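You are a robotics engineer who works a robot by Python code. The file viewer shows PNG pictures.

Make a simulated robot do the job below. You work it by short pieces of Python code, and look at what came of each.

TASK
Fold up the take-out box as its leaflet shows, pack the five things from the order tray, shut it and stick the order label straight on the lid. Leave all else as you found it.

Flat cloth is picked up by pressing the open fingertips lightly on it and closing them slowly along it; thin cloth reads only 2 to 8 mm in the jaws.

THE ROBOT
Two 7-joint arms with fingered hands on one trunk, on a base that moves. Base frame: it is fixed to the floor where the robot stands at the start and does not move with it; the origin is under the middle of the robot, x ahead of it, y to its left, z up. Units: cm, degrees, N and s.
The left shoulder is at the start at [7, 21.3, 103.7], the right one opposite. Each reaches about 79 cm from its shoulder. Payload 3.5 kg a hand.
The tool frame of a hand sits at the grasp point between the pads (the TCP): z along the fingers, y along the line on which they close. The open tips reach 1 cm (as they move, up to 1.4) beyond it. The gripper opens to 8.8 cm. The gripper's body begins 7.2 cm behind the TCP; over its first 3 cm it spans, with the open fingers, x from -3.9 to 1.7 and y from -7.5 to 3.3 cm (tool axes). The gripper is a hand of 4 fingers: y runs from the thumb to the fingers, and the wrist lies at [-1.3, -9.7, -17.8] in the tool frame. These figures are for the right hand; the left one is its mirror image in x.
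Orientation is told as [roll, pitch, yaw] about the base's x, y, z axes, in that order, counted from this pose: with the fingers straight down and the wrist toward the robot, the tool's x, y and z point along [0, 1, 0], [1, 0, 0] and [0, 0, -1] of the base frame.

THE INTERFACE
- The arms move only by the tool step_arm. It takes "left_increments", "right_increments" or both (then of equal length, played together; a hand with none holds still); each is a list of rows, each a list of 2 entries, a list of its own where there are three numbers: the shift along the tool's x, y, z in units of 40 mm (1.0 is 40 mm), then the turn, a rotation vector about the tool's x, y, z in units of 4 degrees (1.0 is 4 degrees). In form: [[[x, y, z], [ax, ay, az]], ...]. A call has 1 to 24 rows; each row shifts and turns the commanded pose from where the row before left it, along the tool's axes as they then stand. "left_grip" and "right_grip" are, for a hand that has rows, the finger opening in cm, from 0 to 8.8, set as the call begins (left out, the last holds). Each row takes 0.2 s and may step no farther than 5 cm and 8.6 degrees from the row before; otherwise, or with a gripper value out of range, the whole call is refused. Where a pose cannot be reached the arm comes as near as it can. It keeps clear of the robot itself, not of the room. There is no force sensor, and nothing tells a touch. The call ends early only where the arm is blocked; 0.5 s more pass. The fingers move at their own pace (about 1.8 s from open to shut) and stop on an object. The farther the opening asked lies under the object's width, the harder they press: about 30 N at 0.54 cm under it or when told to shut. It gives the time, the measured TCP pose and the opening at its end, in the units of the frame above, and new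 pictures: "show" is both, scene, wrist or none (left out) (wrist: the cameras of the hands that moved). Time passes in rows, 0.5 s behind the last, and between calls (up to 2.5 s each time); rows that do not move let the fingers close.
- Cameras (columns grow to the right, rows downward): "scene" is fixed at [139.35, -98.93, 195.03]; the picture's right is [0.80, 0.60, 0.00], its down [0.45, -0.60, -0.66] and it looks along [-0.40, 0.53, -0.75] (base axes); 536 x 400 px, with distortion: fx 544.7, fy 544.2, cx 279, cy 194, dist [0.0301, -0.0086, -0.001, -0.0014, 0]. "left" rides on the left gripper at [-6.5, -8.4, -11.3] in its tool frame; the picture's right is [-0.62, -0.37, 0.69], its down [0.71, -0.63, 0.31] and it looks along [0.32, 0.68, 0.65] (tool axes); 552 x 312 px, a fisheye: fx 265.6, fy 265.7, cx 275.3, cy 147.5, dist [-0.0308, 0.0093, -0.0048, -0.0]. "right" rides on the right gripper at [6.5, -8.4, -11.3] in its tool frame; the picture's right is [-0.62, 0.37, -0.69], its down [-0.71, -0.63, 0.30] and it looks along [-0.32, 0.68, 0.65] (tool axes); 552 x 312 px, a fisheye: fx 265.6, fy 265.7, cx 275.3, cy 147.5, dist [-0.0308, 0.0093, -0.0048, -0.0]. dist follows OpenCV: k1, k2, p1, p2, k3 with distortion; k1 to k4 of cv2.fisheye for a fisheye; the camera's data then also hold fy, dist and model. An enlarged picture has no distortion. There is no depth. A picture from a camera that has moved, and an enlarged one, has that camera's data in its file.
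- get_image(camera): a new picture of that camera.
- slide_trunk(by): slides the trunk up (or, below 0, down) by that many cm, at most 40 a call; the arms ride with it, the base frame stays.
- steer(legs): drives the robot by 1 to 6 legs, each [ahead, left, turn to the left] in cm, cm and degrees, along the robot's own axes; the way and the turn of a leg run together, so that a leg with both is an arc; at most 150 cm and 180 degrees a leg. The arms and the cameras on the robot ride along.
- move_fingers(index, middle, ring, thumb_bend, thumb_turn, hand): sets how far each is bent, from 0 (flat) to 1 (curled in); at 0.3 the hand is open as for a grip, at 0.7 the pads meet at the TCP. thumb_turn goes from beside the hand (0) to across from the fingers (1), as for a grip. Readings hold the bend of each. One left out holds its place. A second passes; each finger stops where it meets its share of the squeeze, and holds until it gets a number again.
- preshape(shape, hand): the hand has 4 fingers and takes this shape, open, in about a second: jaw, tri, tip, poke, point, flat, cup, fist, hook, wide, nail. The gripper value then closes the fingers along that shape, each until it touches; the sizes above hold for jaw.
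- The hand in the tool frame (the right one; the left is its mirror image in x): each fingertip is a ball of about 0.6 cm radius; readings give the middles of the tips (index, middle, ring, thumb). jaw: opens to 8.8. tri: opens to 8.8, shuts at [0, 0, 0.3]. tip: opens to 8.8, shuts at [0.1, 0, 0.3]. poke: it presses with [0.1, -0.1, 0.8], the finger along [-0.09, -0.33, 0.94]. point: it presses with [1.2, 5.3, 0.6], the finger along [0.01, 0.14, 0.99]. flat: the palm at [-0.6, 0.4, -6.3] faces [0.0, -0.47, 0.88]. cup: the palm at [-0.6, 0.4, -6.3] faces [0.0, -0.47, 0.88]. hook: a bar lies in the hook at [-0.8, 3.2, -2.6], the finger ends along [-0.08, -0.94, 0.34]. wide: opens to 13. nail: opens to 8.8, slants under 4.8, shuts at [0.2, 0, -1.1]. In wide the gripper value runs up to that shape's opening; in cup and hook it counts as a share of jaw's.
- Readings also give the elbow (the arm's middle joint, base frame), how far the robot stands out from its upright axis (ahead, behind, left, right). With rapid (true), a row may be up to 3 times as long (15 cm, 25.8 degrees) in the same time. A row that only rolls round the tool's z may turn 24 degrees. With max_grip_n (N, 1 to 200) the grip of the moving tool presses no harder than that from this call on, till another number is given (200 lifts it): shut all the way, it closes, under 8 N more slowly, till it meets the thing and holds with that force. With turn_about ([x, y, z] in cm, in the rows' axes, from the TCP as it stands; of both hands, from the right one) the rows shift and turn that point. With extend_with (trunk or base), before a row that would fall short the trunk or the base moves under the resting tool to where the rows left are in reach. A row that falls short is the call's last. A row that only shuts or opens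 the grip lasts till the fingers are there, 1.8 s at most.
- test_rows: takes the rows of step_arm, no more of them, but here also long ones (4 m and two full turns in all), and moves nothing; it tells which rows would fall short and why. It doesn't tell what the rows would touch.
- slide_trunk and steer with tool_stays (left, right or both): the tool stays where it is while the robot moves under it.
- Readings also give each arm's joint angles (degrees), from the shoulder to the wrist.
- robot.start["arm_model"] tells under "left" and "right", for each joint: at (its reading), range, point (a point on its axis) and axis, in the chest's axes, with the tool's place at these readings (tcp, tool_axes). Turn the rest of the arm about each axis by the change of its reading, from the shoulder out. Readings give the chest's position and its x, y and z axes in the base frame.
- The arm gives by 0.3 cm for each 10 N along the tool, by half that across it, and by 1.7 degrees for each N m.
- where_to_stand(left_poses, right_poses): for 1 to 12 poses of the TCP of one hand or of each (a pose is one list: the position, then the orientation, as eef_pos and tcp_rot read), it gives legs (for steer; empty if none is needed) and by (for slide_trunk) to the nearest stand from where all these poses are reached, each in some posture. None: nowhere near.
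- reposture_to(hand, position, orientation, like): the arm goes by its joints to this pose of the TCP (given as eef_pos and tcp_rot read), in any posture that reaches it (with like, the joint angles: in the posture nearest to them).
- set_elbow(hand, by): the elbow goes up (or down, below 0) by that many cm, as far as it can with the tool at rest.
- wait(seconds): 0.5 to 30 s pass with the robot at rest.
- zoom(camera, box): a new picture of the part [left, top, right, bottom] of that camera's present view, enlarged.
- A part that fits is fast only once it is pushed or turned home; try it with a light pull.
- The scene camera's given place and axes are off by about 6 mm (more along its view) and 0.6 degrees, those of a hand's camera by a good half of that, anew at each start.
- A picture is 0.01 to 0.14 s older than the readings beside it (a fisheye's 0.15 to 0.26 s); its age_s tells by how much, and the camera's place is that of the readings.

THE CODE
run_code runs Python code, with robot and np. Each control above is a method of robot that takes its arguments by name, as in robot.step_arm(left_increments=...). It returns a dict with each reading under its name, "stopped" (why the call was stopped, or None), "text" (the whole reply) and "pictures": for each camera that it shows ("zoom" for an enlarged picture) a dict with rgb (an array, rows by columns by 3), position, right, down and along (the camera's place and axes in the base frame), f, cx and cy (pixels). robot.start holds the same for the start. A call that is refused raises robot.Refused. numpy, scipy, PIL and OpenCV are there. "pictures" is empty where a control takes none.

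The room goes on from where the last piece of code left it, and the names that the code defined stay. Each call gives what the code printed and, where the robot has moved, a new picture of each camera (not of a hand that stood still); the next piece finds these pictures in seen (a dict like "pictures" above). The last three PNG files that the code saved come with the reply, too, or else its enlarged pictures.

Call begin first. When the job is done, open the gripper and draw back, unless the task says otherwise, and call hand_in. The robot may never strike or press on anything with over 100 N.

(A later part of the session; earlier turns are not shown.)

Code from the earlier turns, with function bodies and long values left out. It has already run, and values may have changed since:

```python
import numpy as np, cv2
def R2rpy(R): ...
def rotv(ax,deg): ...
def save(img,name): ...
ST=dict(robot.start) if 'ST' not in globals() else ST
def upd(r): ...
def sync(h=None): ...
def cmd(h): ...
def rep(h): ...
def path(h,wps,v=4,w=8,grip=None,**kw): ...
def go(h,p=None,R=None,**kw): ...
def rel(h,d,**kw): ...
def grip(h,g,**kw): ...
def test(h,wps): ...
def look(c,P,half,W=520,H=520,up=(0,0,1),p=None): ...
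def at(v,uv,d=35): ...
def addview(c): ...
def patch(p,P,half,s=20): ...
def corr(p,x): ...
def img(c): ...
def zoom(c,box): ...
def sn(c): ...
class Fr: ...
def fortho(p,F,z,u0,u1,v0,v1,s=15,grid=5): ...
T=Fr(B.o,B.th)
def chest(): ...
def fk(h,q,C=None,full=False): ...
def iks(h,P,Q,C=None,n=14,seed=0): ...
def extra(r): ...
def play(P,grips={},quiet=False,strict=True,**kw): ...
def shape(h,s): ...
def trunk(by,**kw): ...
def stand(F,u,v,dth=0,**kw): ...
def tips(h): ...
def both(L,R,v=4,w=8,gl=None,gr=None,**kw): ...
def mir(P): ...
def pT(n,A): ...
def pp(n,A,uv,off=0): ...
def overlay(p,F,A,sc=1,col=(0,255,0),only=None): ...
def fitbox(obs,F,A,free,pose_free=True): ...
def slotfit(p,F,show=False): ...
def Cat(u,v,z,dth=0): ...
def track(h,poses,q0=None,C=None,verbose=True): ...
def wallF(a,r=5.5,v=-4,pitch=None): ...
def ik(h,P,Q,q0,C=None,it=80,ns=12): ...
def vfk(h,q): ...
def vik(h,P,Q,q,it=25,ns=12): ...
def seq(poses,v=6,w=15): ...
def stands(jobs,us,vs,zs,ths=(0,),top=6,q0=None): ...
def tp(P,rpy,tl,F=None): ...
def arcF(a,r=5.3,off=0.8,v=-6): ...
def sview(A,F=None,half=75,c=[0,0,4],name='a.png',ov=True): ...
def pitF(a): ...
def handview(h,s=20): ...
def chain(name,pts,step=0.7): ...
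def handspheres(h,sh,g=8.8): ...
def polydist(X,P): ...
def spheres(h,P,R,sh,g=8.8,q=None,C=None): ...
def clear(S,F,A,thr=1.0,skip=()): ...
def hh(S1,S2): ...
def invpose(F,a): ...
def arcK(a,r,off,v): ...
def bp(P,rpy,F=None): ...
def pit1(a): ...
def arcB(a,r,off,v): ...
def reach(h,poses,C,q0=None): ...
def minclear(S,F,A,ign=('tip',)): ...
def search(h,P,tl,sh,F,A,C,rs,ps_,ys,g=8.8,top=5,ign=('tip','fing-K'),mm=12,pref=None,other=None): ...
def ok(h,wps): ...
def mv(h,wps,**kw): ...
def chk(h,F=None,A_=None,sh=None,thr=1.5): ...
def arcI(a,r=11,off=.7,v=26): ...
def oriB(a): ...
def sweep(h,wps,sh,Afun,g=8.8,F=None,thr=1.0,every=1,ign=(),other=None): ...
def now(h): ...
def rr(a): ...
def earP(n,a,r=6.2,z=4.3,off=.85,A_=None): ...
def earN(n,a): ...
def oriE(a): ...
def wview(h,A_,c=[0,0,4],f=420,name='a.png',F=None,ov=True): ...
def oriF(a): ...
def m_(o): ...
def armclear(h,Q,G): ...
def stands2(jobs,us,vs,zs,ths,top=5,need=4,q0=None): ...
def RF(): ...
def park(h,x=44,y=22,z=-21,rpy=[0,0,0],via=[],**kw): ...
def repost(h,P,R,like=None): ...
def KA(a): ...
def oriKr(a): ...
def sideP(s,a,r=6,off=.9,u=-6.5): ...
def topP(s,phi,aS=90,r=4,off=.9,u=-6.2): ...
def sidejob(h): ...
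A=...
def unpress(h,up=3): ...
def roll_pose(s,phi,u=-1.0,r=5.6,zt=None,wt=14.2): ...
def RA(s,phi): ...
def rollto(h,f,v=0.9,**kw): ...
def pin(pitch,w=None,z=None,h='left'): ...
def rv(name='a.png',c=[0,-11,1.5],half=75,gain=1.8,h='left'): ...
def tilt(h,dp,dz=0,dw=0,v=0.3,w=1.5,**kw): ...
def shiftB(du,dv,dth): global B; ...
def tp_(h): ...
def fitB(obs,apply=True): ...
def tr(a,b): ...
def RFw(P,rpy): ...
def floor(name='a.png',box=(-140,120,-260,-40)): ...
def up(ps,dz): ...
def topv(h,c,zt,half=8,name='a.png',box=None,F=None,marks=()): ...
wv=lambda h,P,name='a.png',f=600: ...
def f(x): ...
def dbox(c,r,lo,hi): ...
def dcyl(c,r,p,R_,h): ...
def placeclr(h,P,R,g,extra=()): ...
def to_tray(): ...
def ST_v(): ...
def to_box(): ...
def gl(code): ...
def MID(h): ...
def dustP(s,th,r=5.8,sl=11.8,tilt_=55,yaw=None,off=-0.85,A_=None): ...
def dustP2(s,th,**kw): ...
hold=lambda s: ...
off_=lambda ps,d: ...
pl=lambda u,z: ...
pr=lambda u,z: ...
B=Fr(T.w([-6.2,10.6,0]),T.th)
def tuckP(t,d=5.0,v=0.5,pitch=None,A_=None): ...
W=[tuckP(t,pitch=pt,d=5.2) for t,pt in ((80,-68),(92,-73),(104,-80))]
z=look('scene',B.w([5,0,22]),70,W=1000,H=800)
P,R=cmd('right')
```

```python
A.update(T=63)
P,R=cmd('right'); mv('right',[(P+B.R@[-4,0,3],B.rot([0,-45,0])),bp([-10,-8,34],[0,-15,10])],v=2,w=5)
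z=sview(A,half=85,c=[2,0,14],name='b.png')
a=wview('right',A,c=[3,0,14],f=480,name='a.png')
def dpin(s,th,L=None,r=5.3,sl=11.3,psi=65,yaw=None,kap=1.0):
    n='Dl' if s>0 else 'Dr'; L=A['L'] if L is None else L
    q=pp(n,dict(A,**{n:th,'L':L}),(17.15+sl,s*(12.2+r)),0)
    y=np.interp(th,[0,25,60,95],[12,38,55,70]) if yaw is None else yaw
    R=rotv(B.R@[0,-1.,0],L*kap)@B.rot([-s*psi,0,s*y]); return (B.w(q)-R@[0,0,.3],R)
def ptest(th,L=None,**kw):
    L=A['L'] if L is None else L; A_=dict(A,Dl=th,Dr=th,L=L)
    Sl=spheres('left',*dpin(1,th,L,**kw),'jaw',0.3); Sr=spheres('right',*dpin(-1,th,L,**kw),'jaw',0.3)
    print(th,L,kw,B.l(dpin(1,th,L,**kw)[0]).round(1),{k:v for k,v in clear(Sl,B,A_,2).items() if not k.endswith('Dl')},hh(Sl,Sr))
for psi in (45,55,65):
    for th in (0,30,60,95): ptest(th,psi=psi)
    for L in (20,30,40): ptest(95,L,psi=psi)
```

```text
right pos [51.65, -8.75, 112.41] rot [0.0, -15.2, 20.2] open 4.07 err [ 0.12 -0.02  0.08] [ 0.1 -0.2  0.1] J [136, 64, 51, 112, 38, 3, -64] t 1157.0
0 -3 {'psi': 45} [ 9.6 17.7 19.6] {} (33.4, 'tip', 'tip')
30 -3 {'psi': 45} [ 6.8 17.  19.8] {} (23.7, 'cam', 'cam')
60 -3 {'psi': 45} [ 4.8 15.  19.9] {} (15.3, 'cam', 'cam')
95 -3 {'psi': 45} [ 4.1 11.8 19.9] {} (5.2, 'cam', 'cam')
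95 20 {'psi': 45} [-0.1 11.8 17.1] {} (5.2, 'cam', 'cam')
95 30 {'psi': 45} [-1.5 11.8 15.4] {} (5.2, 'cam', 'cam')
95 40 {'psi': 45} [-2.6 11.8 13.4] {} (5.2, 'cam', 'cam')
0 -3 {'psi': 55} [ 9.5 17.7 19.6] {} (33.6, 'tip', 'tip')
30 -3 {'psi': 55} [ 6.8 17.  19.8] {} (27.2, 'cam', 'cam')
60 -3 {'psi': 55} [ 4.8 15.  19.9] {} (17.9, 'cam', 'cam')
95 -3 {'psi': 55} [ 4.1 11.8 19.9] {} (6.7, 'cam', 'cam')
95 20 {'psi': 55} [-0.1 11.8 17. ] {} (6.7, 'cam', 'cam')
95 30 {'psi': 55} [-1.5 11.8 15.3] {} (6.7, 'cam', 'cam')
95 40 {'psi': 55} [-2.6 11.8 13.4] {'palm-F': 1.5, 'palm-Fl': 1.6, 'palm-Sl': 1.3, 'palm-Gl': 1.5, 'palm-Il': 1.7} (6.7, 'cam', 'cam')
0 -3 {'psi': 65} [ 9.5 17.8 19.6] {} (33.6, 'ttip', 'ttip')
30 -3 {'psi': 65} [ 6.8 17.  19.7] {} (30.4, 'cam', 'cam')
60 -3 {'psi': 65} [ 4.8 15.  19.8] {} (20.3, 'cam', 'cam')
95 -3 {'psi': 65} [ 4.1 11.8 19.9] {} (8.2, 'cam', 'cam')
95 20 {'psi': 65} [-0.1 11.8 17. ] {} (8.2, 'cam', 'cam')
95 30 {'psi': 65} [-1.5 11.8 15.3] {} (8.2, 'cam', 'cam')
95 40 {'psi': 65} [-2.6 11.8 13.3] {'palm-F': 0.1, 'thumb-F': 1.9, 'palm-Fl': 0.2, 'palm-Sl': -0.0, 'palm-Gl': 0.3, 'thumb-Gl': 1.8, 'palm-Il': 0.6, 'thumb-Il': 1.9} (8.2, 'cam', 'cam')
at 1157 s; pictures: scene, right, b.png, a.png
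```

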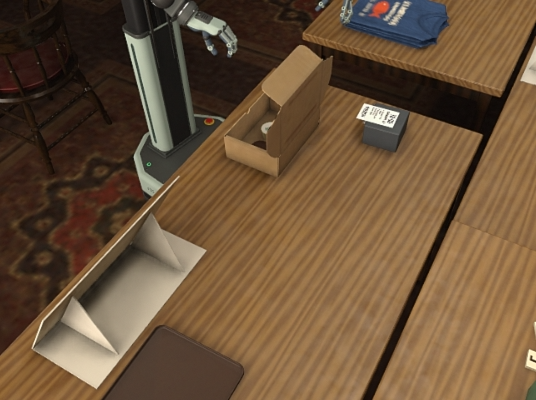

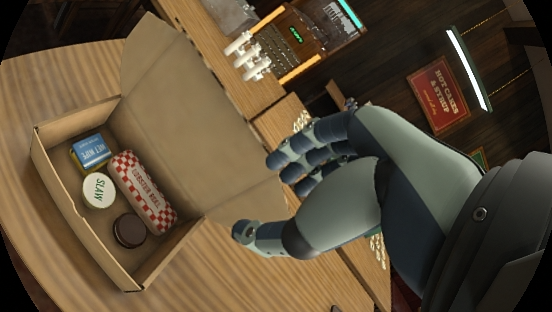

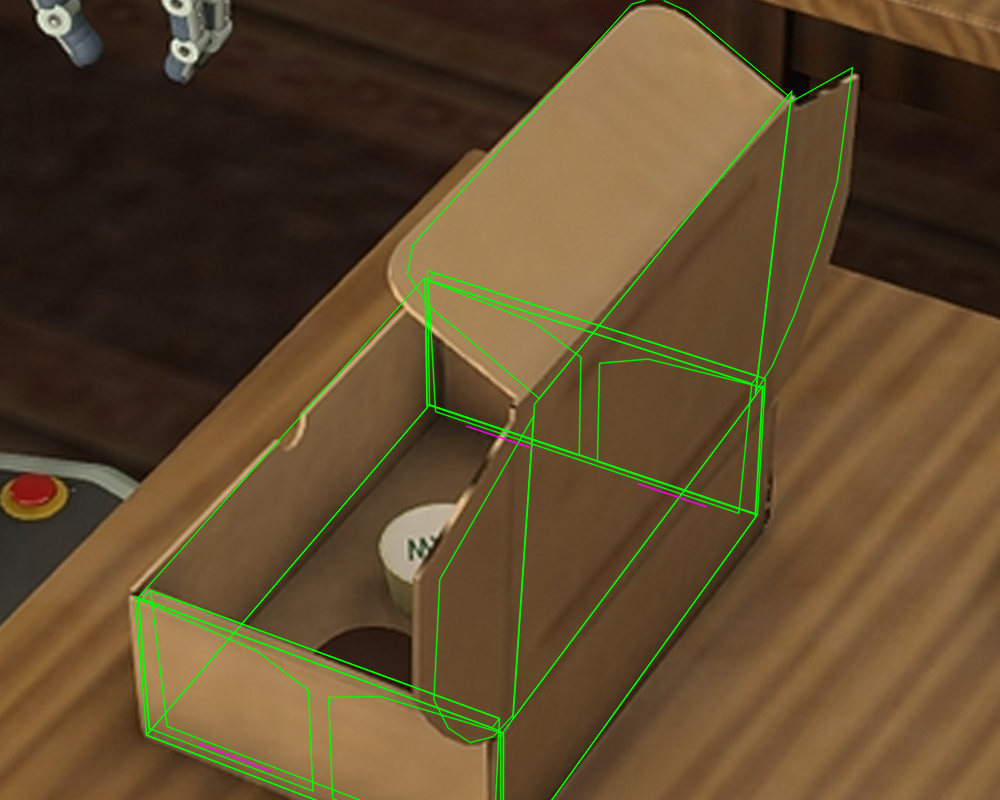

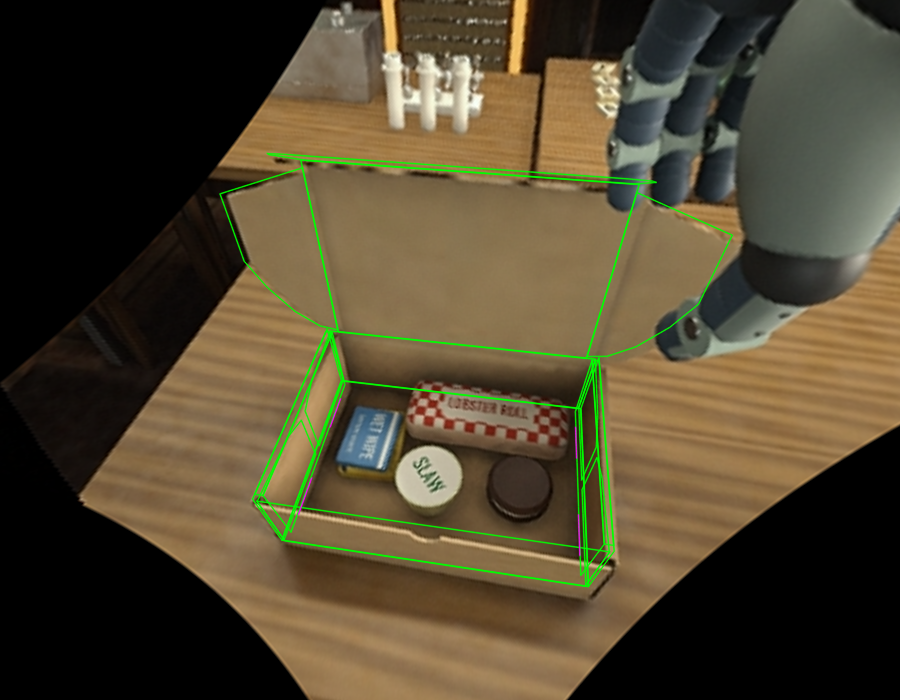

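```python
fitB([(a,(258,503),[-9.2,13.1,8.15]),(a,(613,567),[-9.2,-13.1,8.15]),(a,(425,534),[-9.2,0,8.15]),(a,(330,331),[9,13.1,8.3]),(a,(598,360),[9,-13.1,8.3]),(z,(428,274),[-9.2,13.3,8.3]),(z,(131,594),[-9.2,-13.3,8.3]),(z,(290,428),[-9.2,0,8.15]),(z,(144,737),[-9.1,-13.3,-0.2]),(z,(767,520),[9.1,13.2,-0.2])])
A.update(L=-2.5,T=65)
save(overlay(a,B,A),'a.png'); save(overlay(z,B,A),'b.png')
PS=50
j1={h:[off_(dpin(s,0,psi=PS,yaw=0),[0,s*5,4])]+[dpin(s,t,psi=PS) for t in (0,30,60,95)] for h,s in (('left',1),('right',-1))}
j2={h:[dpin(s,95,L_,psi=PS) for L_ in (-2.5,15,30,40)] for h,s in (('left',1),('right',-1))}
j3={h:j1[h]+j2[h] for h in j1}
for j in (j1,j2,j3):
    print('--'); stands2(j,[-75,-70,-65,-60,-55,-50],[10.7],[85,90,95,100,105,110,115,120,125],[0],top=4)
```

```text
[-0.11 -0.11 -0.86] res cm [-0.29 -0.09 -0.24 -0.65  0.02 -0.37  0.14 -0.21  0.07  0.05 -0.14 -0.15 -0.26 -0.02 -0.31 -0.09 -0.23 -0.12 -0.47  0.12]
B [-5.74 10.57  0.  ] 0.5
--
[-65.0, 10.7, 95.0, 0.0] margin 16 clr 8.0 | l 16 [123, 28, 44, 37, 10, -59, -2]->[143, 2, 47, 84, 68, -1, 70] | r 17 [121, 27, 43, 31, 5, -63, 0]->[143, 4, 47, 85, 67, 0, 68]
[-65.0, 10.7, 100.0, 0.0] margin 15 clr 8.0 | l 15 [122, 33, 45, 47, 9, -51, -6]->[138, 3, 48, 89, 69, 6, 75] | r 16 [120, 32, 45, 43, 7, -55, -5]->[138, 5, 48, 89, 68, 8, 73]
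[-65.0, 10.7, 105.0, 0.0] margin 14 clr 8.0 | l 14 [118, 36, 44, 53, 5, -46, -6]->[132, 4, 48, 91, 70, 13, 79] | r 15 [117, 35, 44, 49, 3, -49, -6]->[131, 5, 49, 92, 69, 15, 77]
[-60.0, 10.7, 90.0, 0.0] margin 14 clr 8.0 | l 14 [136, 35, 47, 52, 24, -55, -9]->[155, 4, 48, 92, 70, -8, 71] | r 15 [135, 34, 45, 49, 21, -58, -8]->[155, 5, 48, 93, 69, -7, 70]
--
[-75.0, 10.7, 120.0, 0.0] margin 26 clr 34.2 | l 26 [95, 3, 64, 51, 58, 35, 45]->[77, 4, 44, 64, 22, 89, 58] | r 27 [95, 4, 64, 52, 56, 35, 44]->[78, 4, 42, 64, 19, 88, 58]
[-75.0, 10.7, 125.0, 0.0] margin 23 clr 35.2 | l 23 [86, 4, 70, 47, 51, 42, 36]->[68, 0, 39, 50, 7, 85, 50] | r 24 [86, 5, 69, 48, 49, 41, 36]->[69, 1, 37, 50, 5, 84, 49]
[-75.0, 10.7, 115.0, 0.0] margin 22 clr 33.1 | l 22 [103, 1, 57, 54, 61, 26, 51]->[83, 8, 51, 73, 37, 92, 65] | r 24 [103, 3, 58, 55, 60, 27, 50]->[85, 8, 48, 74, 32, 90, 64]
[-70.0, 10.7, 125.0, 0.0] margin 18 clr 33.1 | l 18 [92, 7, 63, 66, 62, 45, 58]->[70, 3, 43, 65, 24, 97, 64] | r 19 [92, 9, 63, 67, 60, 45, 56]->[71, 4, 40, 66, 21, 96, 63]
--
[-60.0, 10.7, 85.0, 0.0] margin -3 clr 8.0 | l -3 [137, 28, 42, 38, 19, -66, -2]->[160, -21, 38, 130, 82, 25, 147] | r -1 [134, 27, 41, 34, 14, -70, 1]->[159, -21, 37, 130, 82, 27, 148]
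[-65.0, 10.7, 90.0, 0.0] margin -9 clr 7.9 | l -9 [118, 19, 41, 11, 0, -76, 10]->[145, -21, 31, 118, 82, 33, 145] | r -6 [120, 22, 41, 19, 0, -72, 8]->[145, -21, 29, 119, 82, 35, 146]
[-55.0, 10.7, 85.0, 0.0] margin -13 clr 8.0 | l -13 [146, 38, 48, 59, 35, -56, -11]->[168, -21, 47, 141, 82, 18, 152] | r -9 [145, 37, 47, 57, 33, -58, -11]->[168, -21, 45, 142, 82, 20, 154]
[-60.0, 10.7, 90.0, 0.0] margin -22 clr 8.0 | l -22 [136, 35, 47, 52, 24, -55, -9]->[154, -21, 37, 131, 82, 28, 150] | r -20 [135, 34, 45, 49, 21, -58, -8]->[153, -21, 35, 132, 82, 30, 151]
at 1157 s; pictures: a.png, b.png
```

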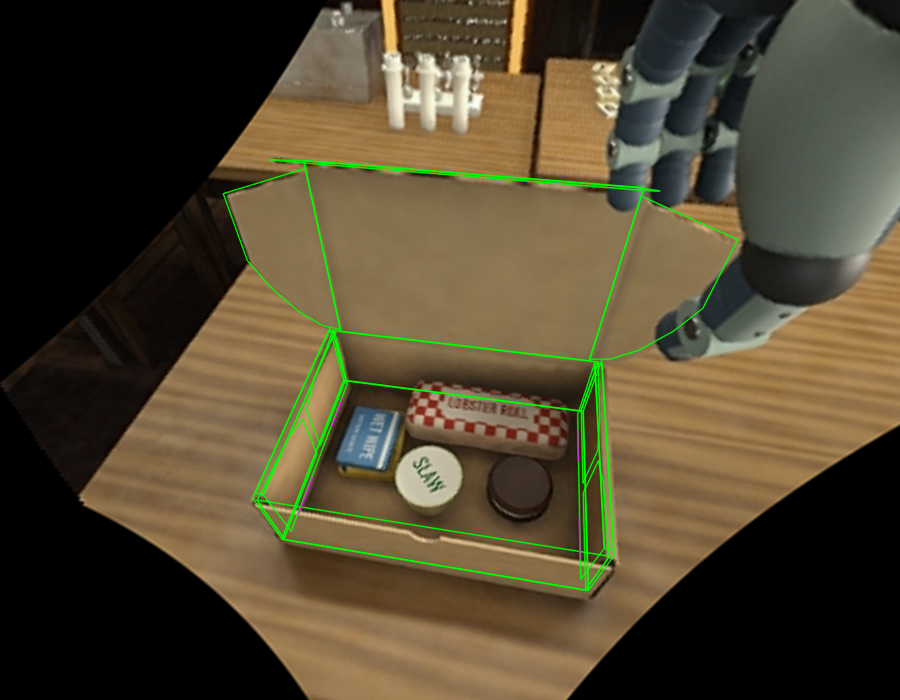

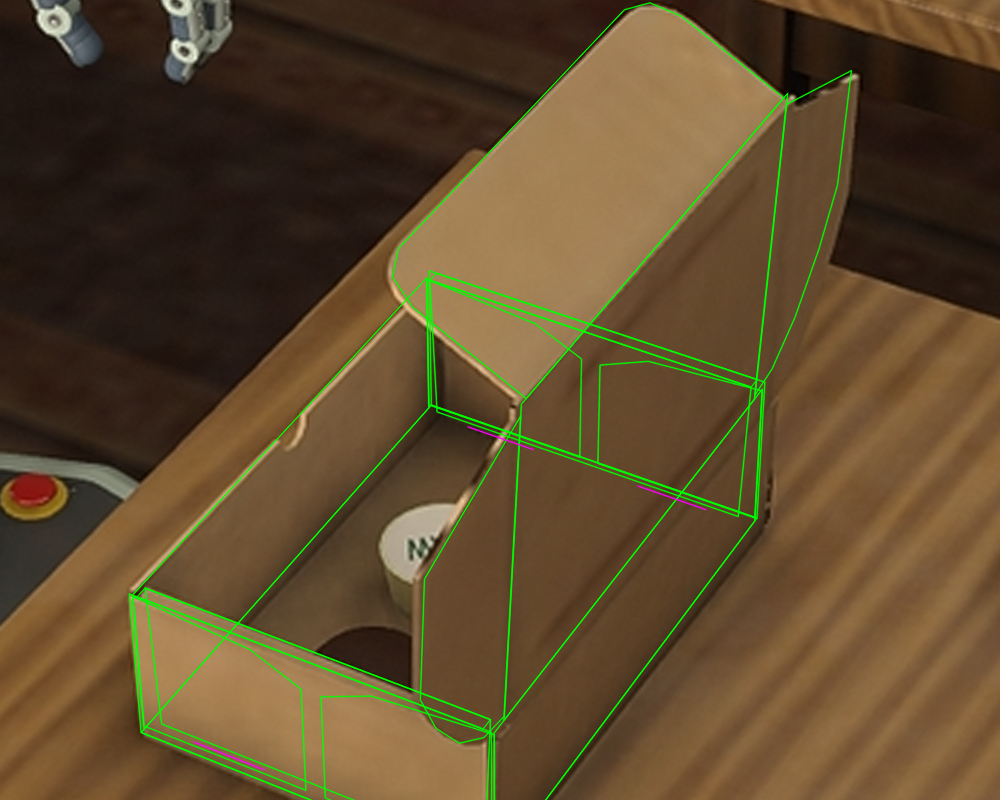

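```python
import inspect
sview(A,name='a.png')
wview('left',A,c=[5,0,14],f=420,name='b.png')
wview('right',A,c=[5,0,10],f=420,name='c.png')
```

```text
at 1157 s; pictures: a.png, b.png, c.png
```

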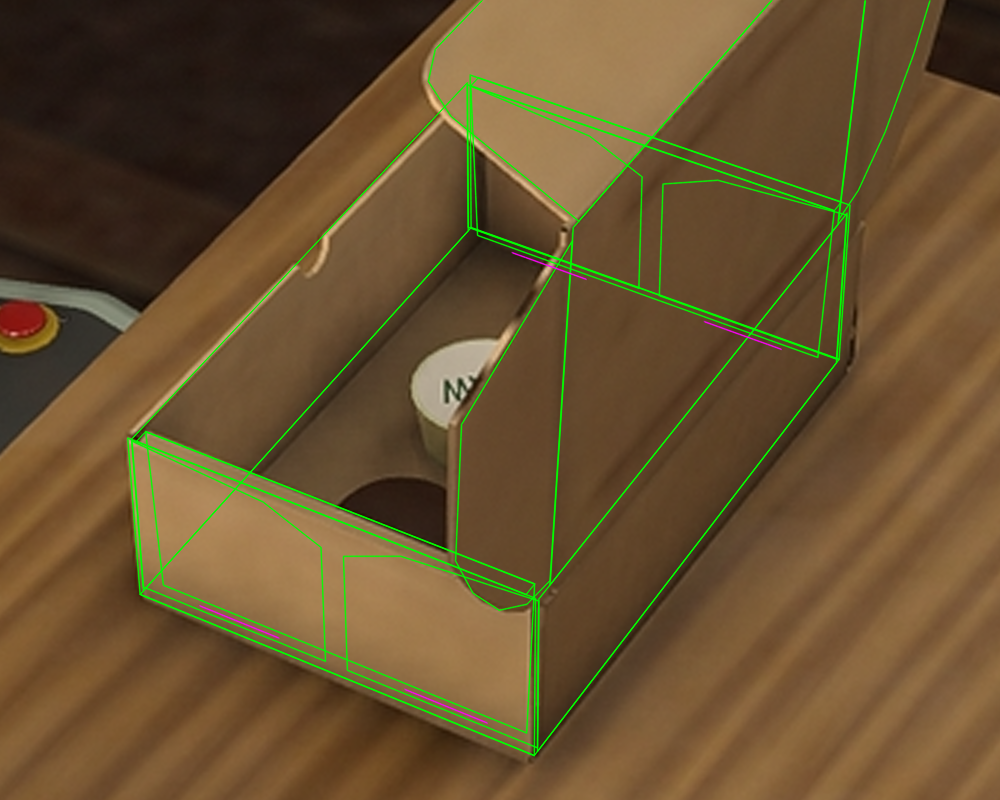

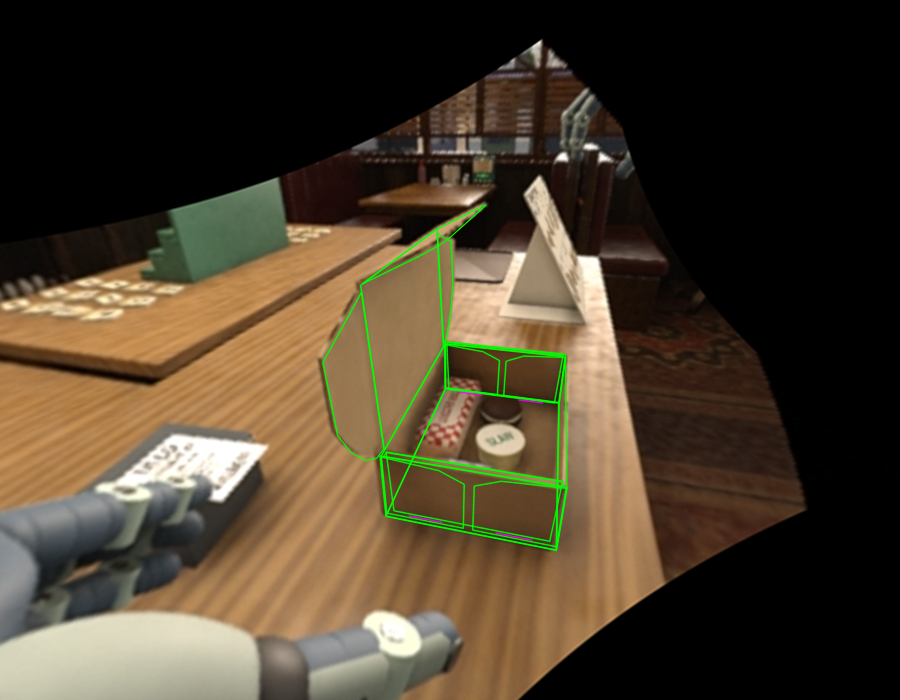

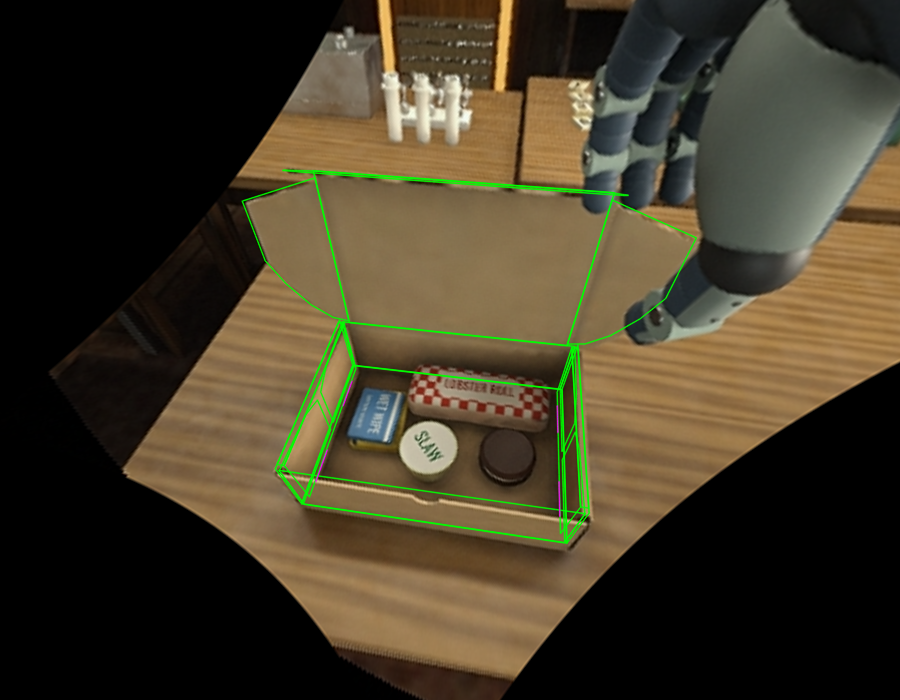

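```python
import time
t0=time.time()
def jobsD(psi,kap,Lend=40,y1=70):
    J={}
    for h,s in (('left',1),('right',-1)):
        yy=lambda th: np.interp(th,[0,25,60,95],[12,38,55*y1/70,y1])
        J[h]=[dpin(s,th,psi=psi,yaw=yy(th)) for th in (0,25,60,95)]+[dpin(s,92,L,psi=psi,kap=kap,yaw=y1) for L in (20,Lend)]
    return J
for psi,kap in ((50,0),(50,0.5),(40,0.0),(40,0.5)):
    print(psi,kap)
    stands2(jobsD(psi,kap),[-70,-66,-62,-58],[10.7],[100,107,114,121],[0],top=3)
print(time.time()-t0)
```

```text
50 0
[-70.0, 10.7, 100.0, 0.0] margin 16 clr 13.1 | l 16 [116, 26, 48, 48, 14, -33, 0]->[135, 0, 42, 99, 66, 15, 89] | r 17 [115, 25, 48, 44, 13, -36, 0]->[135, 2, 42, 100, 65, 16, 87]
[-70.0, 10.7, 107.0, 0.0] margin 16 clr 13.1 | l 16 [110, 28, 48, 52, 9, -26, -1]->[125, -1, 41, 98, 67, 23, 94] | r 17 [109, 27, 47, 49, 7, -29, -1]->[124, 1, 41, 99, 66, 25, 92]
[-66.0, 10.7, 100.0, 0.0] margin 15 clr 13.1 | l 15 [122, 35, 51, 67, 19, -24, -2]->[141, -1, 42, 110, 66, 14, 98] | r 16 [122, 34, 50, 64, 18, -26, -3]->[140, 1, 42, 111, 66, 15, 96]
50 0.5
[-70.0, 10.7, 121.0, 0.0] margin 9 clr 13.1 | l 9 [92, 26, 46, 45, -5, -21, -2]->[77, 11, 67, 79, 75, 85, 84] | r 13 [91, 25, 47, 41, -6, -24, -2]->[78, 14, 65, 83, 64, 85, 74]
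[-70.0, 10.7, 100.0, 0.0] margin 9 clr 13.1 | l 9 [116, 26, 48, 48, 14, -33, 0]->[130, -8, 36, 105, 75, 35, 117] | r 9 [115, 25, 48, 44, 13, -36, 0]->[129, -6, 36, 105, 75, 37, 115]
[-66.0, 10.7, 100.0, 0.0] margin 7 clr 13.1 | l 7 [122, 35, 51, 67, 19, -24, -2]->[135, -14, 34, 115, 77, 31, 130] | r 7 [122, 34, 50, 64, 18, -26, -3]->[135, -12, 34, 116, 77, 33, 128]
40 0.0
[-66.0, 10.7, 100.0, 0.0] margin 17 clr 15.6 | l 17 [125, 29, 48, 62, 27, -27, -6]->[142, -2, 41, 104, 65, 2, 86] | r 18 [124, 28, 47, 60, 26, -29, -7]->[142, 0, 41, 104, 64, 3, 85]
[-62.0, 10.7, 100.0, 0.0] margin 17 clr 15.6 | l 17 [130, 36, 51, 77, 31, -19, -6]->[147, -1, 44, 114, 66, 1, 94] | r 17 [130, 36, 50, 75, 30, -21, -7]->[146, 0, 43, 115, 65, 3, 92]
[-70.0, 10.7, 107.0, 0.0] margin 17 clr 15.6 | l 17 [113, 23, 45, 49, 18, -28, -6]->[127, -2, 40, 93, 65, 11, 83] | r 18 [112, 22, 44, 46, 16, -31, -6]->[127, -1, 40, 93, 64, 12, 81]
40 0.5
[-70.0, 10.7, 100.0, 0.0] margin 13 clr 15.6 | l 13 [118, 19, 43, 42, 21, -38, -4]->[133, -6, 38, 102, 71, 25, 102] | r 14 [117, 18, 41, 38, 18, -41, -3]->[133, -4, 38, 103, 70, 27, 101]
[-66.0, 10.7, 100.0, 0.0] margin 11 clr 15.6 | l 11 [125, 29, 48, 62, 27, -27, -6]->[138, -9, 38, 113, 73, 22, 113] | r 12 [124, 28, 47, 60, 26, -29, -7]->[138, -8, 38, 114, 72, 24, 112]
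[-70.0, 10.7, 107.0, 0.0] margin 10 clr 15.6 | l 10 [113, 23, 45, 49, 18, -28, -6]->[122, -9, 36, 99, 74, 32, 109] | r 11 [112, 22, 44, 46, 16, -31, -6]->[121, -6, 36, 100, 73, 34, 107]
2.383258104324341
at 1157 s; pictures: none, as the robot has not moved
```

```python
for psi,kap in ((50,0),(50,0.3),(45,0.3),(40,0.3),(40,0)):
    for th,L in ((0,None),(25,None),(60,None),(95,None),(92,20),(92,40)):
        ptest(th,L,psi=psi,kap=kap)
    print()
```

```text
0 -2.5 {'psi': 50, 'kap': 0} [ 9.4 17.7 19.6] {} (33.5, 'tip', 'tip')
25 -2.5 {'psi': 50, 'kap': 0} [ 7.1 17.2 19.7] {} (26.8, 'cam', 'cam')
60 -2.5 {'psi': 50, 'kap': 0} [ 4.7 15.  19.8] {} (16.7, 'cam', 'cam')
95 -2.5 {'psi': 50, 'kap': 0} [ 4.  11.8 19.9] {} (6.0, 'cam', 'cam')
92 20 {'psi': 50, 'kap': 0} [-0.1 12.1 17.1] {} (6.9, 'cam', 'cam')
92 40 {'psi': 50, 'kap': 0} [-2.5 12.1 13.6] {'palm-T': -0.6, 'thumb-T': 0.4, 'flange-T': 1.9} (6.9, 'cam', 'cam')

0 -2.5 {'psi': 50, 'kap': 0.3} [ 9.4 17.7 19.6] {} (33.5, 'tip', 'tip')
25 -2.5 {'psi': 50, 'kap': 0.3} [ 7.1 17.2 19.7] {} (26.8, 'cam', 'cam')
60 -2.5 {'psi': 50, 'kap': 0.3} [ 4.7 15.  19.8] {} (16.7, 'cam', 'cam')
95 -2.5 {'psi': 50, 'kap': 0.3} [ 4.  11.8 19.9] {} (6.0, 'cam', 'cam')
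92 20 {'psi': 50, 'kap': 0.3} [-0.1 12.1 17.1] {} (6.9, 'cam', 'cam')
92 40 {'psi': 50, 'kap': 0.3} [-2.6 12.1 13.5] {'palm-T': 1.0, 'thumb-T': 1.7} (6.9, 'cam', 'cam')

0 -2.5 {'psi': 45, 'kap': 0.3} [ 9.5 17.7 19.7] {} (33.4, 'tip', 'tip')
25 -2.5 {'psi': 45, 'kap': 0.3} [ 7.1 17.2 19.8] {} (24.9, 'cam', 'cam')
60 -2.5 {'psi': 45, 'kap': 0.3} [ 4.7 15.  19.9] {} (15.3, 'cam', 'cam')
95 -2.5 {'psi': 45, 'kap': 0.3} [ 4.  11.8 19.9] {} (5.2, 'cam', 'cam')
92 20 {'psi': 45, 'kap': 0.3} [-0.1 12.1 17.1] {} (6.0, 'cam', 'cam')
92 40 {'psi': 45, 'kap': 0.3} [-2.6 12.1 13.6] {'palm-T': 0.2, 'thumb-T': 1.1} (6.0, 'cam', 'cam')

0 -2.5 {'psi': 40, 'kap': 0.3} [ 9.5 17.7 19.7] {} (32.4, 'cam', 'cam')
25 -2.5 {'psi': 40, 'kap': 0.3} [ 7.1 17.2 19.8] {} (23.1, 'cam', 'cam')
60 -2.5 {'psi': 40, 'kap': 0.3} [ 4.8 15.  19.9] {} (14.0, 'cam', 'cam')
95 -2.5 {'psi': 40, 'kap': 0.3} [ 4.  11.8 19.9] {} (4.4, 'cam', 'cam')
92 20 {'psi': 40, 'kap': 0.3} [-0.  12.1 17.2] {'palm-T': 1.6} (5.2, 'cam', 'cam')
92 40 {'psi': 40, 'kap': 0.3} [-2.5 12.1 13.6] {'palm-T': -0.5, 'thumb-T': 0.6, 'flange-T': 2.0} (5.2, 'cam', 'cam')

0 -2.5 {'psi': 40, 'kap': 0} [ 9.5 17.7 19.7] {} (32.4, 'cam', 'cam')
25 -2.5 {'psi': 40, 'kap': 0} [ 7.1 17.2 19.8] {} (23.1, 'cam', 'cam')
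60 -2.5 {'psi': 40, 'kap': 0} [ 4.7 15.  19.9] {} (14.0, 'cam', 'cam')
95 -2.5 {'psi': 40, 'kap': 0} [ 4.  11.8 19.9] {} (4.4, 'cam', 'cam')
92 20 {'psi': 40, 'kap': 0} [-0.  12.1 17.2] {'palm-T': 0.6, 'thumb-T': 1.5} (5.2, 'cam', 'cam')
92 40 {'psi': 40, 'kap': 0} [-2.5 12.1 13.6] {'palm-T': -0.9, 'thumb-T': -0.4, 'flange-T': 1.5} (5.2, 'cam', 'cam')
at 1157 s; pictures: none, as the robot has not moved
```

```python
stands2(jobsD(50,0.3),[-70,-68,-66,-64],[10.5],[97,100,103,106,110],[0.5],top=6)
x,y,hd=ST['robot x, y, heading']; Fc=Fr(np.array([x,y,ST['chest position'][2]]),hd)
for h in ('left','right'): print(h,Fc.l(cmd(h)[0]).round(1),np.round(ST[h+'_joint angles']).astype(int))
wl=[bp([-8,40,33],[-50,0,-5]),RFw([42,30,-2],[-40,-10,10])]
wr=[RFw([42,-30,-2],[40,-10,-10])]
print(B.l(wl[-1][0]).round(1),B.l(wr[-1][0]).round(1))
print(ok('left',wl),ok('right',wr))
sweep('left',wl,'jaw',A,g=8.3,thr=3); sweep('right',wr,'jaw',A,g=4,thr=3)
```

```text
[-70.0, 10.5, 97.0, 0.5] margin 15 clr 13.1 | l 15 [118, 23, 48, 42, 15, -38, 1]->[136, -2, 41, 104, 69, 25, 100] | r 15 [118, 24, 47, 41, 14, -39, 1]->[137, 0, 40, 105, 69, 26, 99]
[-68.0, 10.5, 97.0, 0.5] margin 14 clr 13.1 | l 14 [121, 28, 50, 54, 19, -32, -1]->[139, -4, 40, 109, 70, 24, 105] | r 15 [121, 29, 49, 53, 18, -33, -1]->[140, -2, 40, 110, 69, 25, 105]
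[-70.0, 10.5, 100.0, 0.5] margin 14 clr 13.1 | l 14 [116, 25, 48, 46, 14, -34, 0]->[132, -3, 40, 103, 70, 28, 103] | r 14 [116, 26, 48, 46, 13, -35, 0]->[132, -1, 39, 105, 70, 30, 103]
[-66.0, 10.5, 97.0, 0.5] margin 13 clr 13.1 | l 13 [124, 33, 52, 63, 21, -28, -2]->[142, -5, 41, 114, 71, 23, 111] | r 14 [124, 34, 51, 62, 21, -29, -2]->[142, -3, 40, 115, 70, 24, 110]
[-68.0, 10.5, 100.0, 0.5] margin 13 clr 13.1 | l 13 [119, 30, 50, 57, 17, -29, -1]->[135, -5, 39, 109, 71, 27, 109] | r 14 [119, 31, 49, 56, 16, -30, -2]->[135, -4, 38, 110, 70, 28, 109]
[-70.0, 10.5, 103.0, 0.5] margin 12 clr 13.1 | l 12 [113, 26, 49, 49, 12, -31, 0]->[128, -5, 39, 103, 72, 32, 106] | r 13 [113, 27, 48, 48, 11, -32, 0]->[128, -3, 38, 104, 71, 33, 106]
left [ 56.3  20.4 -19.4] [119  52  23  95 -20 -16 -15]
right [ 54.5 -25.2 -10.4] [136  64  51 112  38   3 -64]
[-10.4  48.5  42.4] [-23.  -10.1  42.4]
True True
0 [150, 86, 34, 127, 32, -2, -22] 0.0 {}
1 [125, 97, 93, 129, 62, -10, -26] 0.0 {}
0 [126, 98, 92, 128, 62, -10, -28] 0.0 {}
at 1157 s; pictures: scene
```

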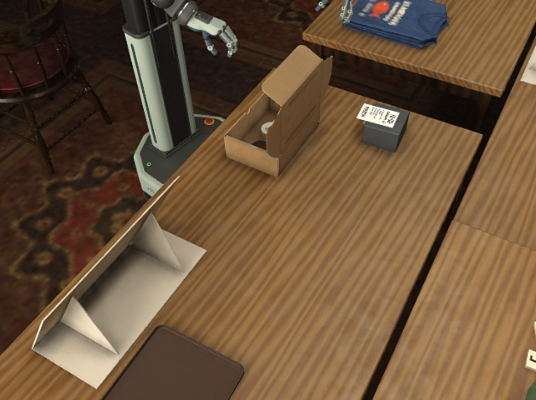

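```python
mv('left',wl,v=4,w=8,grip=4.5,max_grip_n=200); mv('right',wr,v=4,w=8,grip=4.5,max_grip_n=200)
stand(T,-68,10.5,0.5)
trunk(99.5-ST['chest position'][2])
print(B.l(cmd('left')[0]),B.l(cmd('right')[0]))
```

```text
left pos [42.09, 46.92, 120.85] rot [-40.0, -9.9, 7.0] open 4.42 err [ 0.28 -0.09  0.09] [-0.   0.1 -0.1] J [170, 10, -54, 129, -63, -10, -6] t 1159.5
right pos [38.76, -12.85, 120.94] rot [39.7, -9.9, -13.0] open 4.42 err [-0.02  0.07  0.18] [-0.3  0.2 -0.2] J [154, 97, 69, 128, 68, -10, -27] t 1161.9
[] None [-1.82, -8.56, 9.5] [-68.14  10.74]
[] None [-1.68, -8.99, 99.76]
[-20.17  30.35  19.58] [-19.98 -29.4   19.69]
at 1169 s; pictures: scene, right, left
```

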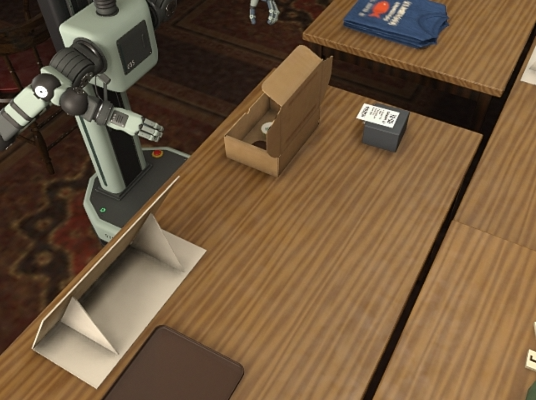

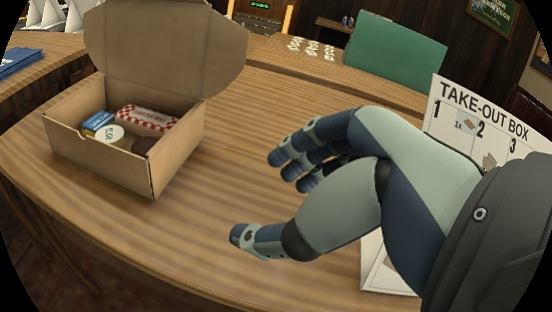

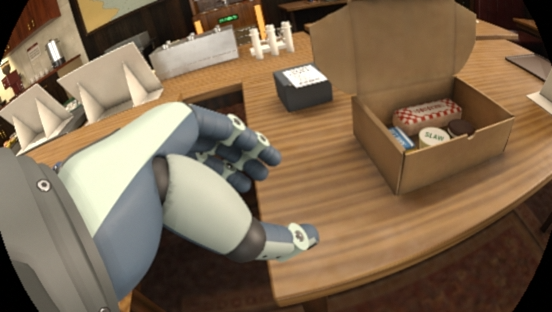

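```python
print({k:v for k,v in ST.items() if 'elbow' in k or 'joint' in k})
def back(ps,d): return (ps[0]-ps[1][:,2]*d,ps[1])
KW=dict(psi=50,kap=0.3)
pl=dpin(1,0,**KW); pr=dpin(-1,0,**KW)
wl=[back(pl,8)]; wr=[back(pr,8)]
print(B.l(wl[0][0]),B.l(wr[0][0]))
print(ok('left',wl),ok('right',wr))
sweep('left',wl+[pl],'jaw',A,g=4.5,thr=3); sweep('right',wr+[pr],'jaw',A,g=4.5,thr=3)
print(robot.start['arm_model']['left'].keys() if isinstance(robot.start['arm_model']['left'],dict) else '')
try: print([j['range'] for j in robot.start['arm_model']['left']['joints']])
except Exception as e: print(robot.start['arm_model']['left'])
```

```text
{'left_joint angles': [169.5, 9.9, -54.5, 128.7, -63.4, -9.8, -5.7], 'left_elbow': [7.16, 21.69, 128.05], 'right_joint angles': [152.9, 97.4, 69.4, 128.3, 67.4, -9.7, -27.0], 'right_elbow': [13.95, -57.78, 98.28], "right joints allow a turn about the tool's z of": [230.0, -220.0], "left joints allow a turn about the tool's z of": [110.0, -240.0]}
[ 8.24 23.72 24.79] [  8.24 -23.72  24.79]
True True
0 [129, 23, 8, 49, -30, -36, 37] 0.0 {}
1 [126, 19, 12, 57, -23, -26, 32] 0.0 {'tip-Dl': 1.6, 'thumb-Dl': 2.4, 'ttip-Dl': 2.2, 'fing-Dl': 2.1, 'palm-Dl': 2.9}
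0 [120, 35, 64, 47, 35, -36, -20] 0.0 {}
1 [115, 34, 64, 56, 27, -25, -13] 0.0 {'tip-Dr': 1.6, 'thumb-Dr': 2.4, 'ttip-Dr': 2.2, 'fing-Dr': 2.1, 'palm-Dr': 2.9}
dict_keys(['at', 'range', 'point', 'axis', 'slides', 'tcp', 'tool_axes'])
{'at': [169.72, -11.64, -24.31, 132.0, -25.39, -4.7, -6.91], 'range': [[-66.0, 170.0], [-23.0, 147.0], [-147.0, 147.0], [2.0, 144.0], [-84.0, 84.0], [-115.0, 115.0], [-172.0, 172.0]], 'point': [[6.76, 14.63, 0.02], [6.76, 21.38, 0.01], [8.29, 19.61, 8.55], [14.49, 16.62, 28.24], [29.08, 26.59, 14.55], [33.9, 26.65, 9.17], [37.23, 26.65, 4.79]], 'axis': [[0.0, -1.0, 0.0009], [-0.9843, 0.0002, 0.1762], [-0.1726, 0.2008, -0.9643], [-0.3728, 0.8929, 0.2527], [0.7384, 0.1205, 0.6635], [0.0958, -0.9927, 0.0737], [-0.6048, 0.0007, 0.7963]], 'slides': [False, False, False, False, False, False, False], 'tcp': [43.66, 25.38, -8.57], 'tool_axes': [[-0.0001, 1.0, -0.0009], [1.0, 0.0001, 0.0038], [0.0038, -0.0009, -1.0]]}
at 1169 s; pictures: scene
```

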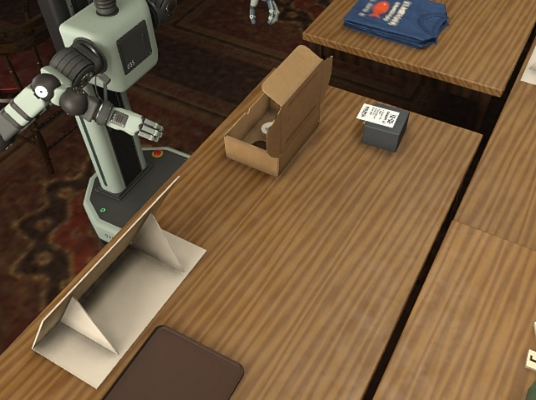

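```python
r=upd(robot.set_elbow(hand='left',by=-18)); print(r['stopped'],ST['left_joint angles'],ST['left_elbow']); sync()
mv('left',wl,v=4,w=8); mv('right',wr,v=4,w=8)
print(B.l(ST['left_elbow']),B.l(ST['right_elbow']))
```

```text
None [156.4, 2.1, -65.9, 127.3, -83.1, -6.3, -2.8] [13.43, 19.0, 125.95]
left pos [64.38, 25.56, 102.95] rot [-49.7, 0.5, 21.2] open 4.44 err [ 0.19  0.05 -0.17] [ 0.2 -0.2 -0.1] J [124, 17, -16, 34, -57, -26, 63] t 1172.3
right pos [71.68, -21.25, 103.17] rot [49.7, 0.7, -2.8] open 4.42 err [-0.15  0.06  0.05] [-0.1 -0.  -0.1] J [123, 36, 59, 51, 31, -36, -16] t 1175.1
[-30.79  31.09  34.53] [-33.14 -36.27  33.09]
at 1175 s; pictures: scene, right, left
```

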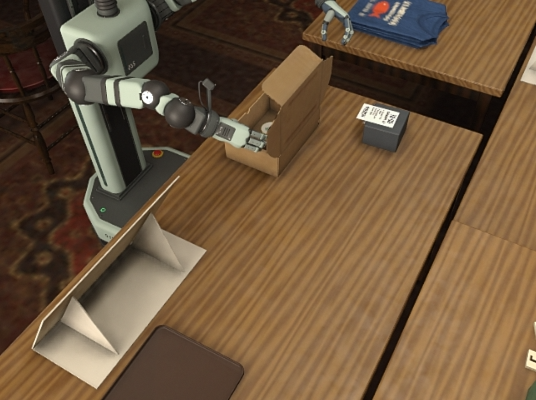

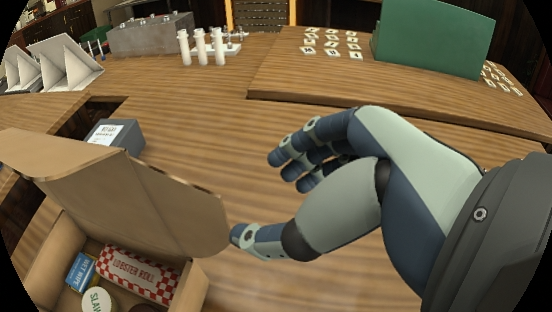

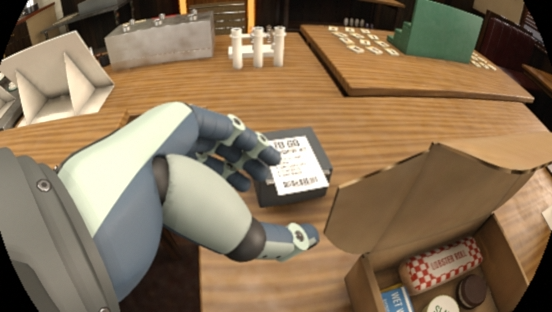

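```python
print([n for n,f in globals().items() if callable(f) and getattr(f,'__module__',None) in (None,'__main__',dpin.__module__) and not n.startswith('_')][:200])
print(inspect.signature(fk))
q0=np.array(ST['left_joint angles']); q1=np.array(ST['right_joint angles'])
for t in np.linspace(0,1,6):
    o=fk('left',q0+(q1-q0)*t); print(t,B.l(o[0]).round(1))
```

```text
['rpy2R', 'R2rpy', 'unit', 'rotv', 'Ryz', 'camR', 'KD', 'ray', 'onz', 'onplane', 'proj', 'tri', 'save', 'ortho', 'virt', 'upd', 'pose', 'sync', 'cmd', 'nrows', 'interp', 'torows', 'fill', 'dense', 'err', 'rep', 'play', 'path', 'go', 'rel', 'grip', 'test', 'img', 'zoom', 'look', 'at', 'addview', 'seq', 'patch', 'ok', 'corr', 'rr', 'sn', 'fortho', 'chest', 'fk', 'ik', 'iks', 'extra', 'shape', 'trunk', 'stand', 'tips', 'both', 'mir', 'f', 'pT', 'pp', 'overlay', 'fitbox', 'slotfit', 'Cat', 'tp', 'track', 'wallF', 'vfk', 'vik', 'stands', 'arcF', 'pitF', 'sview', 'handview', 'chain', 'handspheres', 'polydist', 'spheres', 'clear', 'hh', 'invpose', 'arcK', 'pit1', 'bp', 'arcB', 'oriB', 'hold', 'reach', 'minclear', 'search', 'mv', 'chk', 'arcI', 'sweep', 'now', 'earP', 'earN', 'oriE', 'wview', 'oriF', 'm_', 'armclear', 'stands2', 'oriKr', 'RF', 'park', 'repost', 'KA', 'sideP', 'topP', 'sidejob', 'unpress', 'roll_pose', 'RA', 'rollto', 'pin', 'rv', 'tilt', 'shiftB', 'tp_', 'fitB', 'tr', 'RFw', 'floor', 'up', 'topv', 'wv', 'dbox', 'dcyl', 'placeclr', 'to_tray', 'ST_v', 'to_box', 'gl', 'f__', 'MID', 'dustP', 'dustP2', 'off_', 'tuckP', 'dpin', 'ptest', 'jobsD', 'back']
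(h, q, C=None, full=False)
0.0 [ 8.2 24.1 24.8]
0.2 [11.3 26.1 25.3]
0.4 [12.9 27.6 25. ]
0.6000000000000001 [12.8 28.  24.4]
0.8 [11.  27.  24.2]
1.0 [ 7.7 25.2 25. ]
at 1175 s; pictures: none, as the robot has not moved
```

```python
P,R=wl[0]
r=upd(robot.reposture_to(hand='left',position=[float(x) for x in P],orientation=[float(x) for x in R2rpy(R)],like=[float(x) for x in q1])); print(r['stopped'],ST['left_joint angles']); sync()
mv('left',wl,v=2)
a=wview('left',A,c=[9.4,17,19],f=600,name='a.png'); b=wview('right',A,c=[9.4,-17,19],f=600,name='b.png')
```

```text
None [123.3, 35.7, 55.9, 53.0, 26.5, -35.3, -11.6]
left pos [64.17, 25.6, 103.18] rot [-50.1, 1.0, 21.0] open 4.46 err [-0.02  0.09  0.06] [-0.3  0.2 -0.3] J [123, 35, 56, 52, 27, -37, -12] t 1178.6
at 1179 s; pictures: scene, a.png, b.png
```

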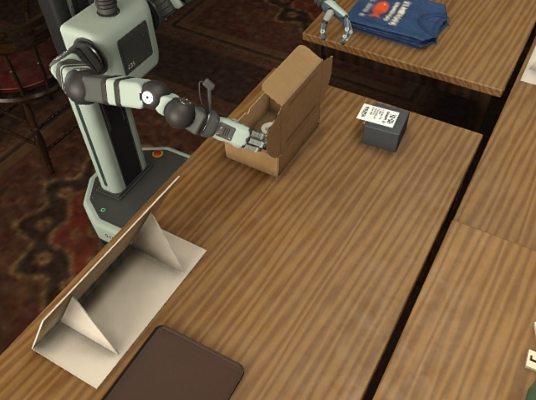

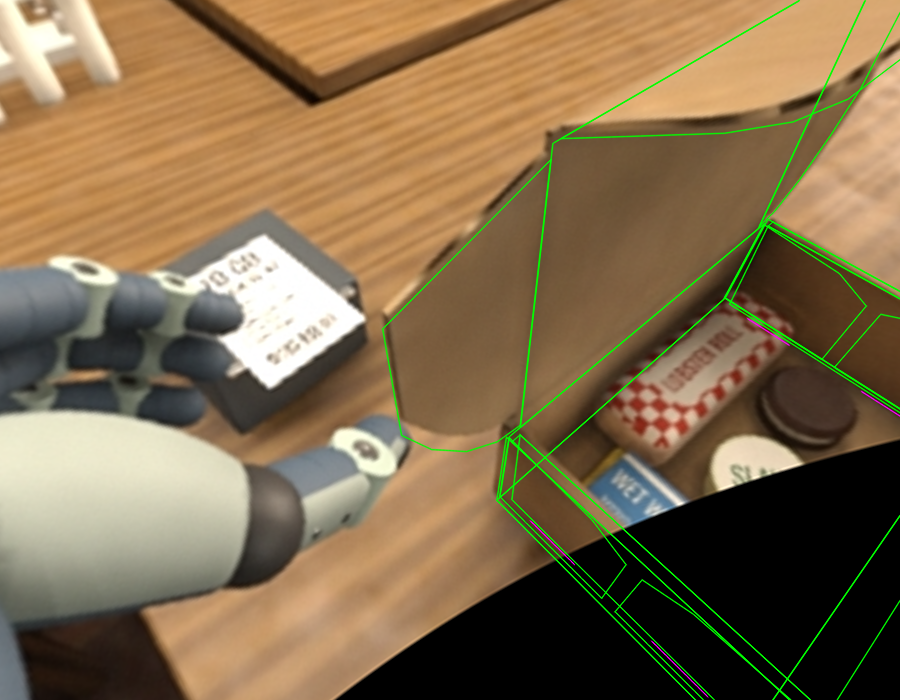

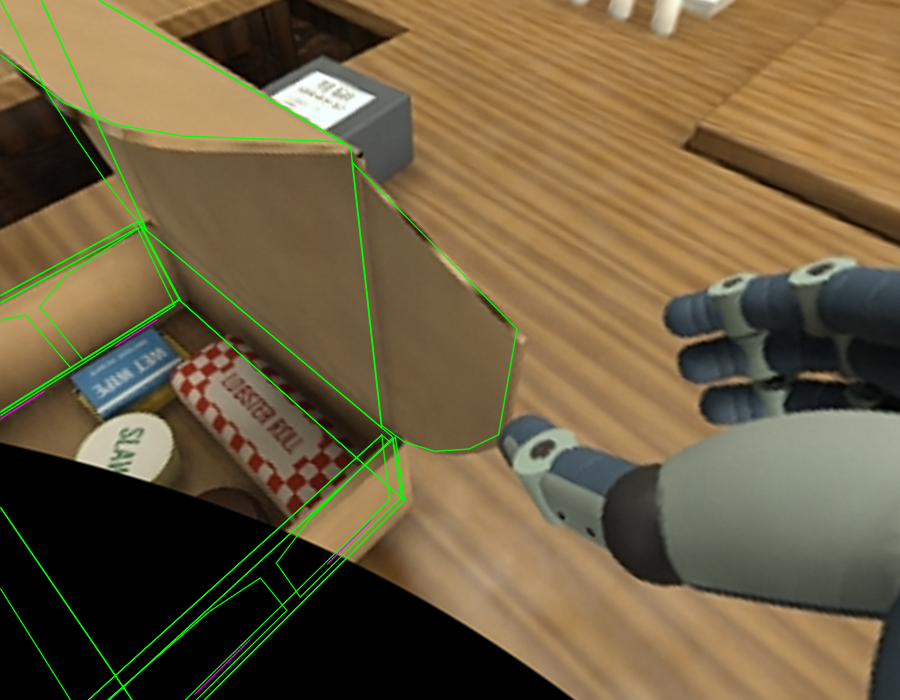

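```python
obs=[(a,(549,133),pp('L',A,(34.6,12.2))),(a,(384,316),pp('Dl',A,(31.3,19.7))),(b,(359,153),pp('L',A,(34.6,-12.2))),(b,(524,339),pp('Dr',A,(31.3,-19.7)))]
fitB(obs)
save(overlay(a,B,A),'a.png'); save(overlay(b,B,A),'b.png')
print(T.l(B.w([0,0,0])),B.th-T.th)
```

```text
[ 0.18 -0.25 -0.92] res cm [ 0.12  0.01 -0.04 -0.09 -0.04 -0.06 -0.02 -0.05]
B [-5.56 10.32  0.  ] -0.43
[-5.56 10.32  0.  ] -0.4259006167910986
at 1179 s; pictures: a.png, b.png
```

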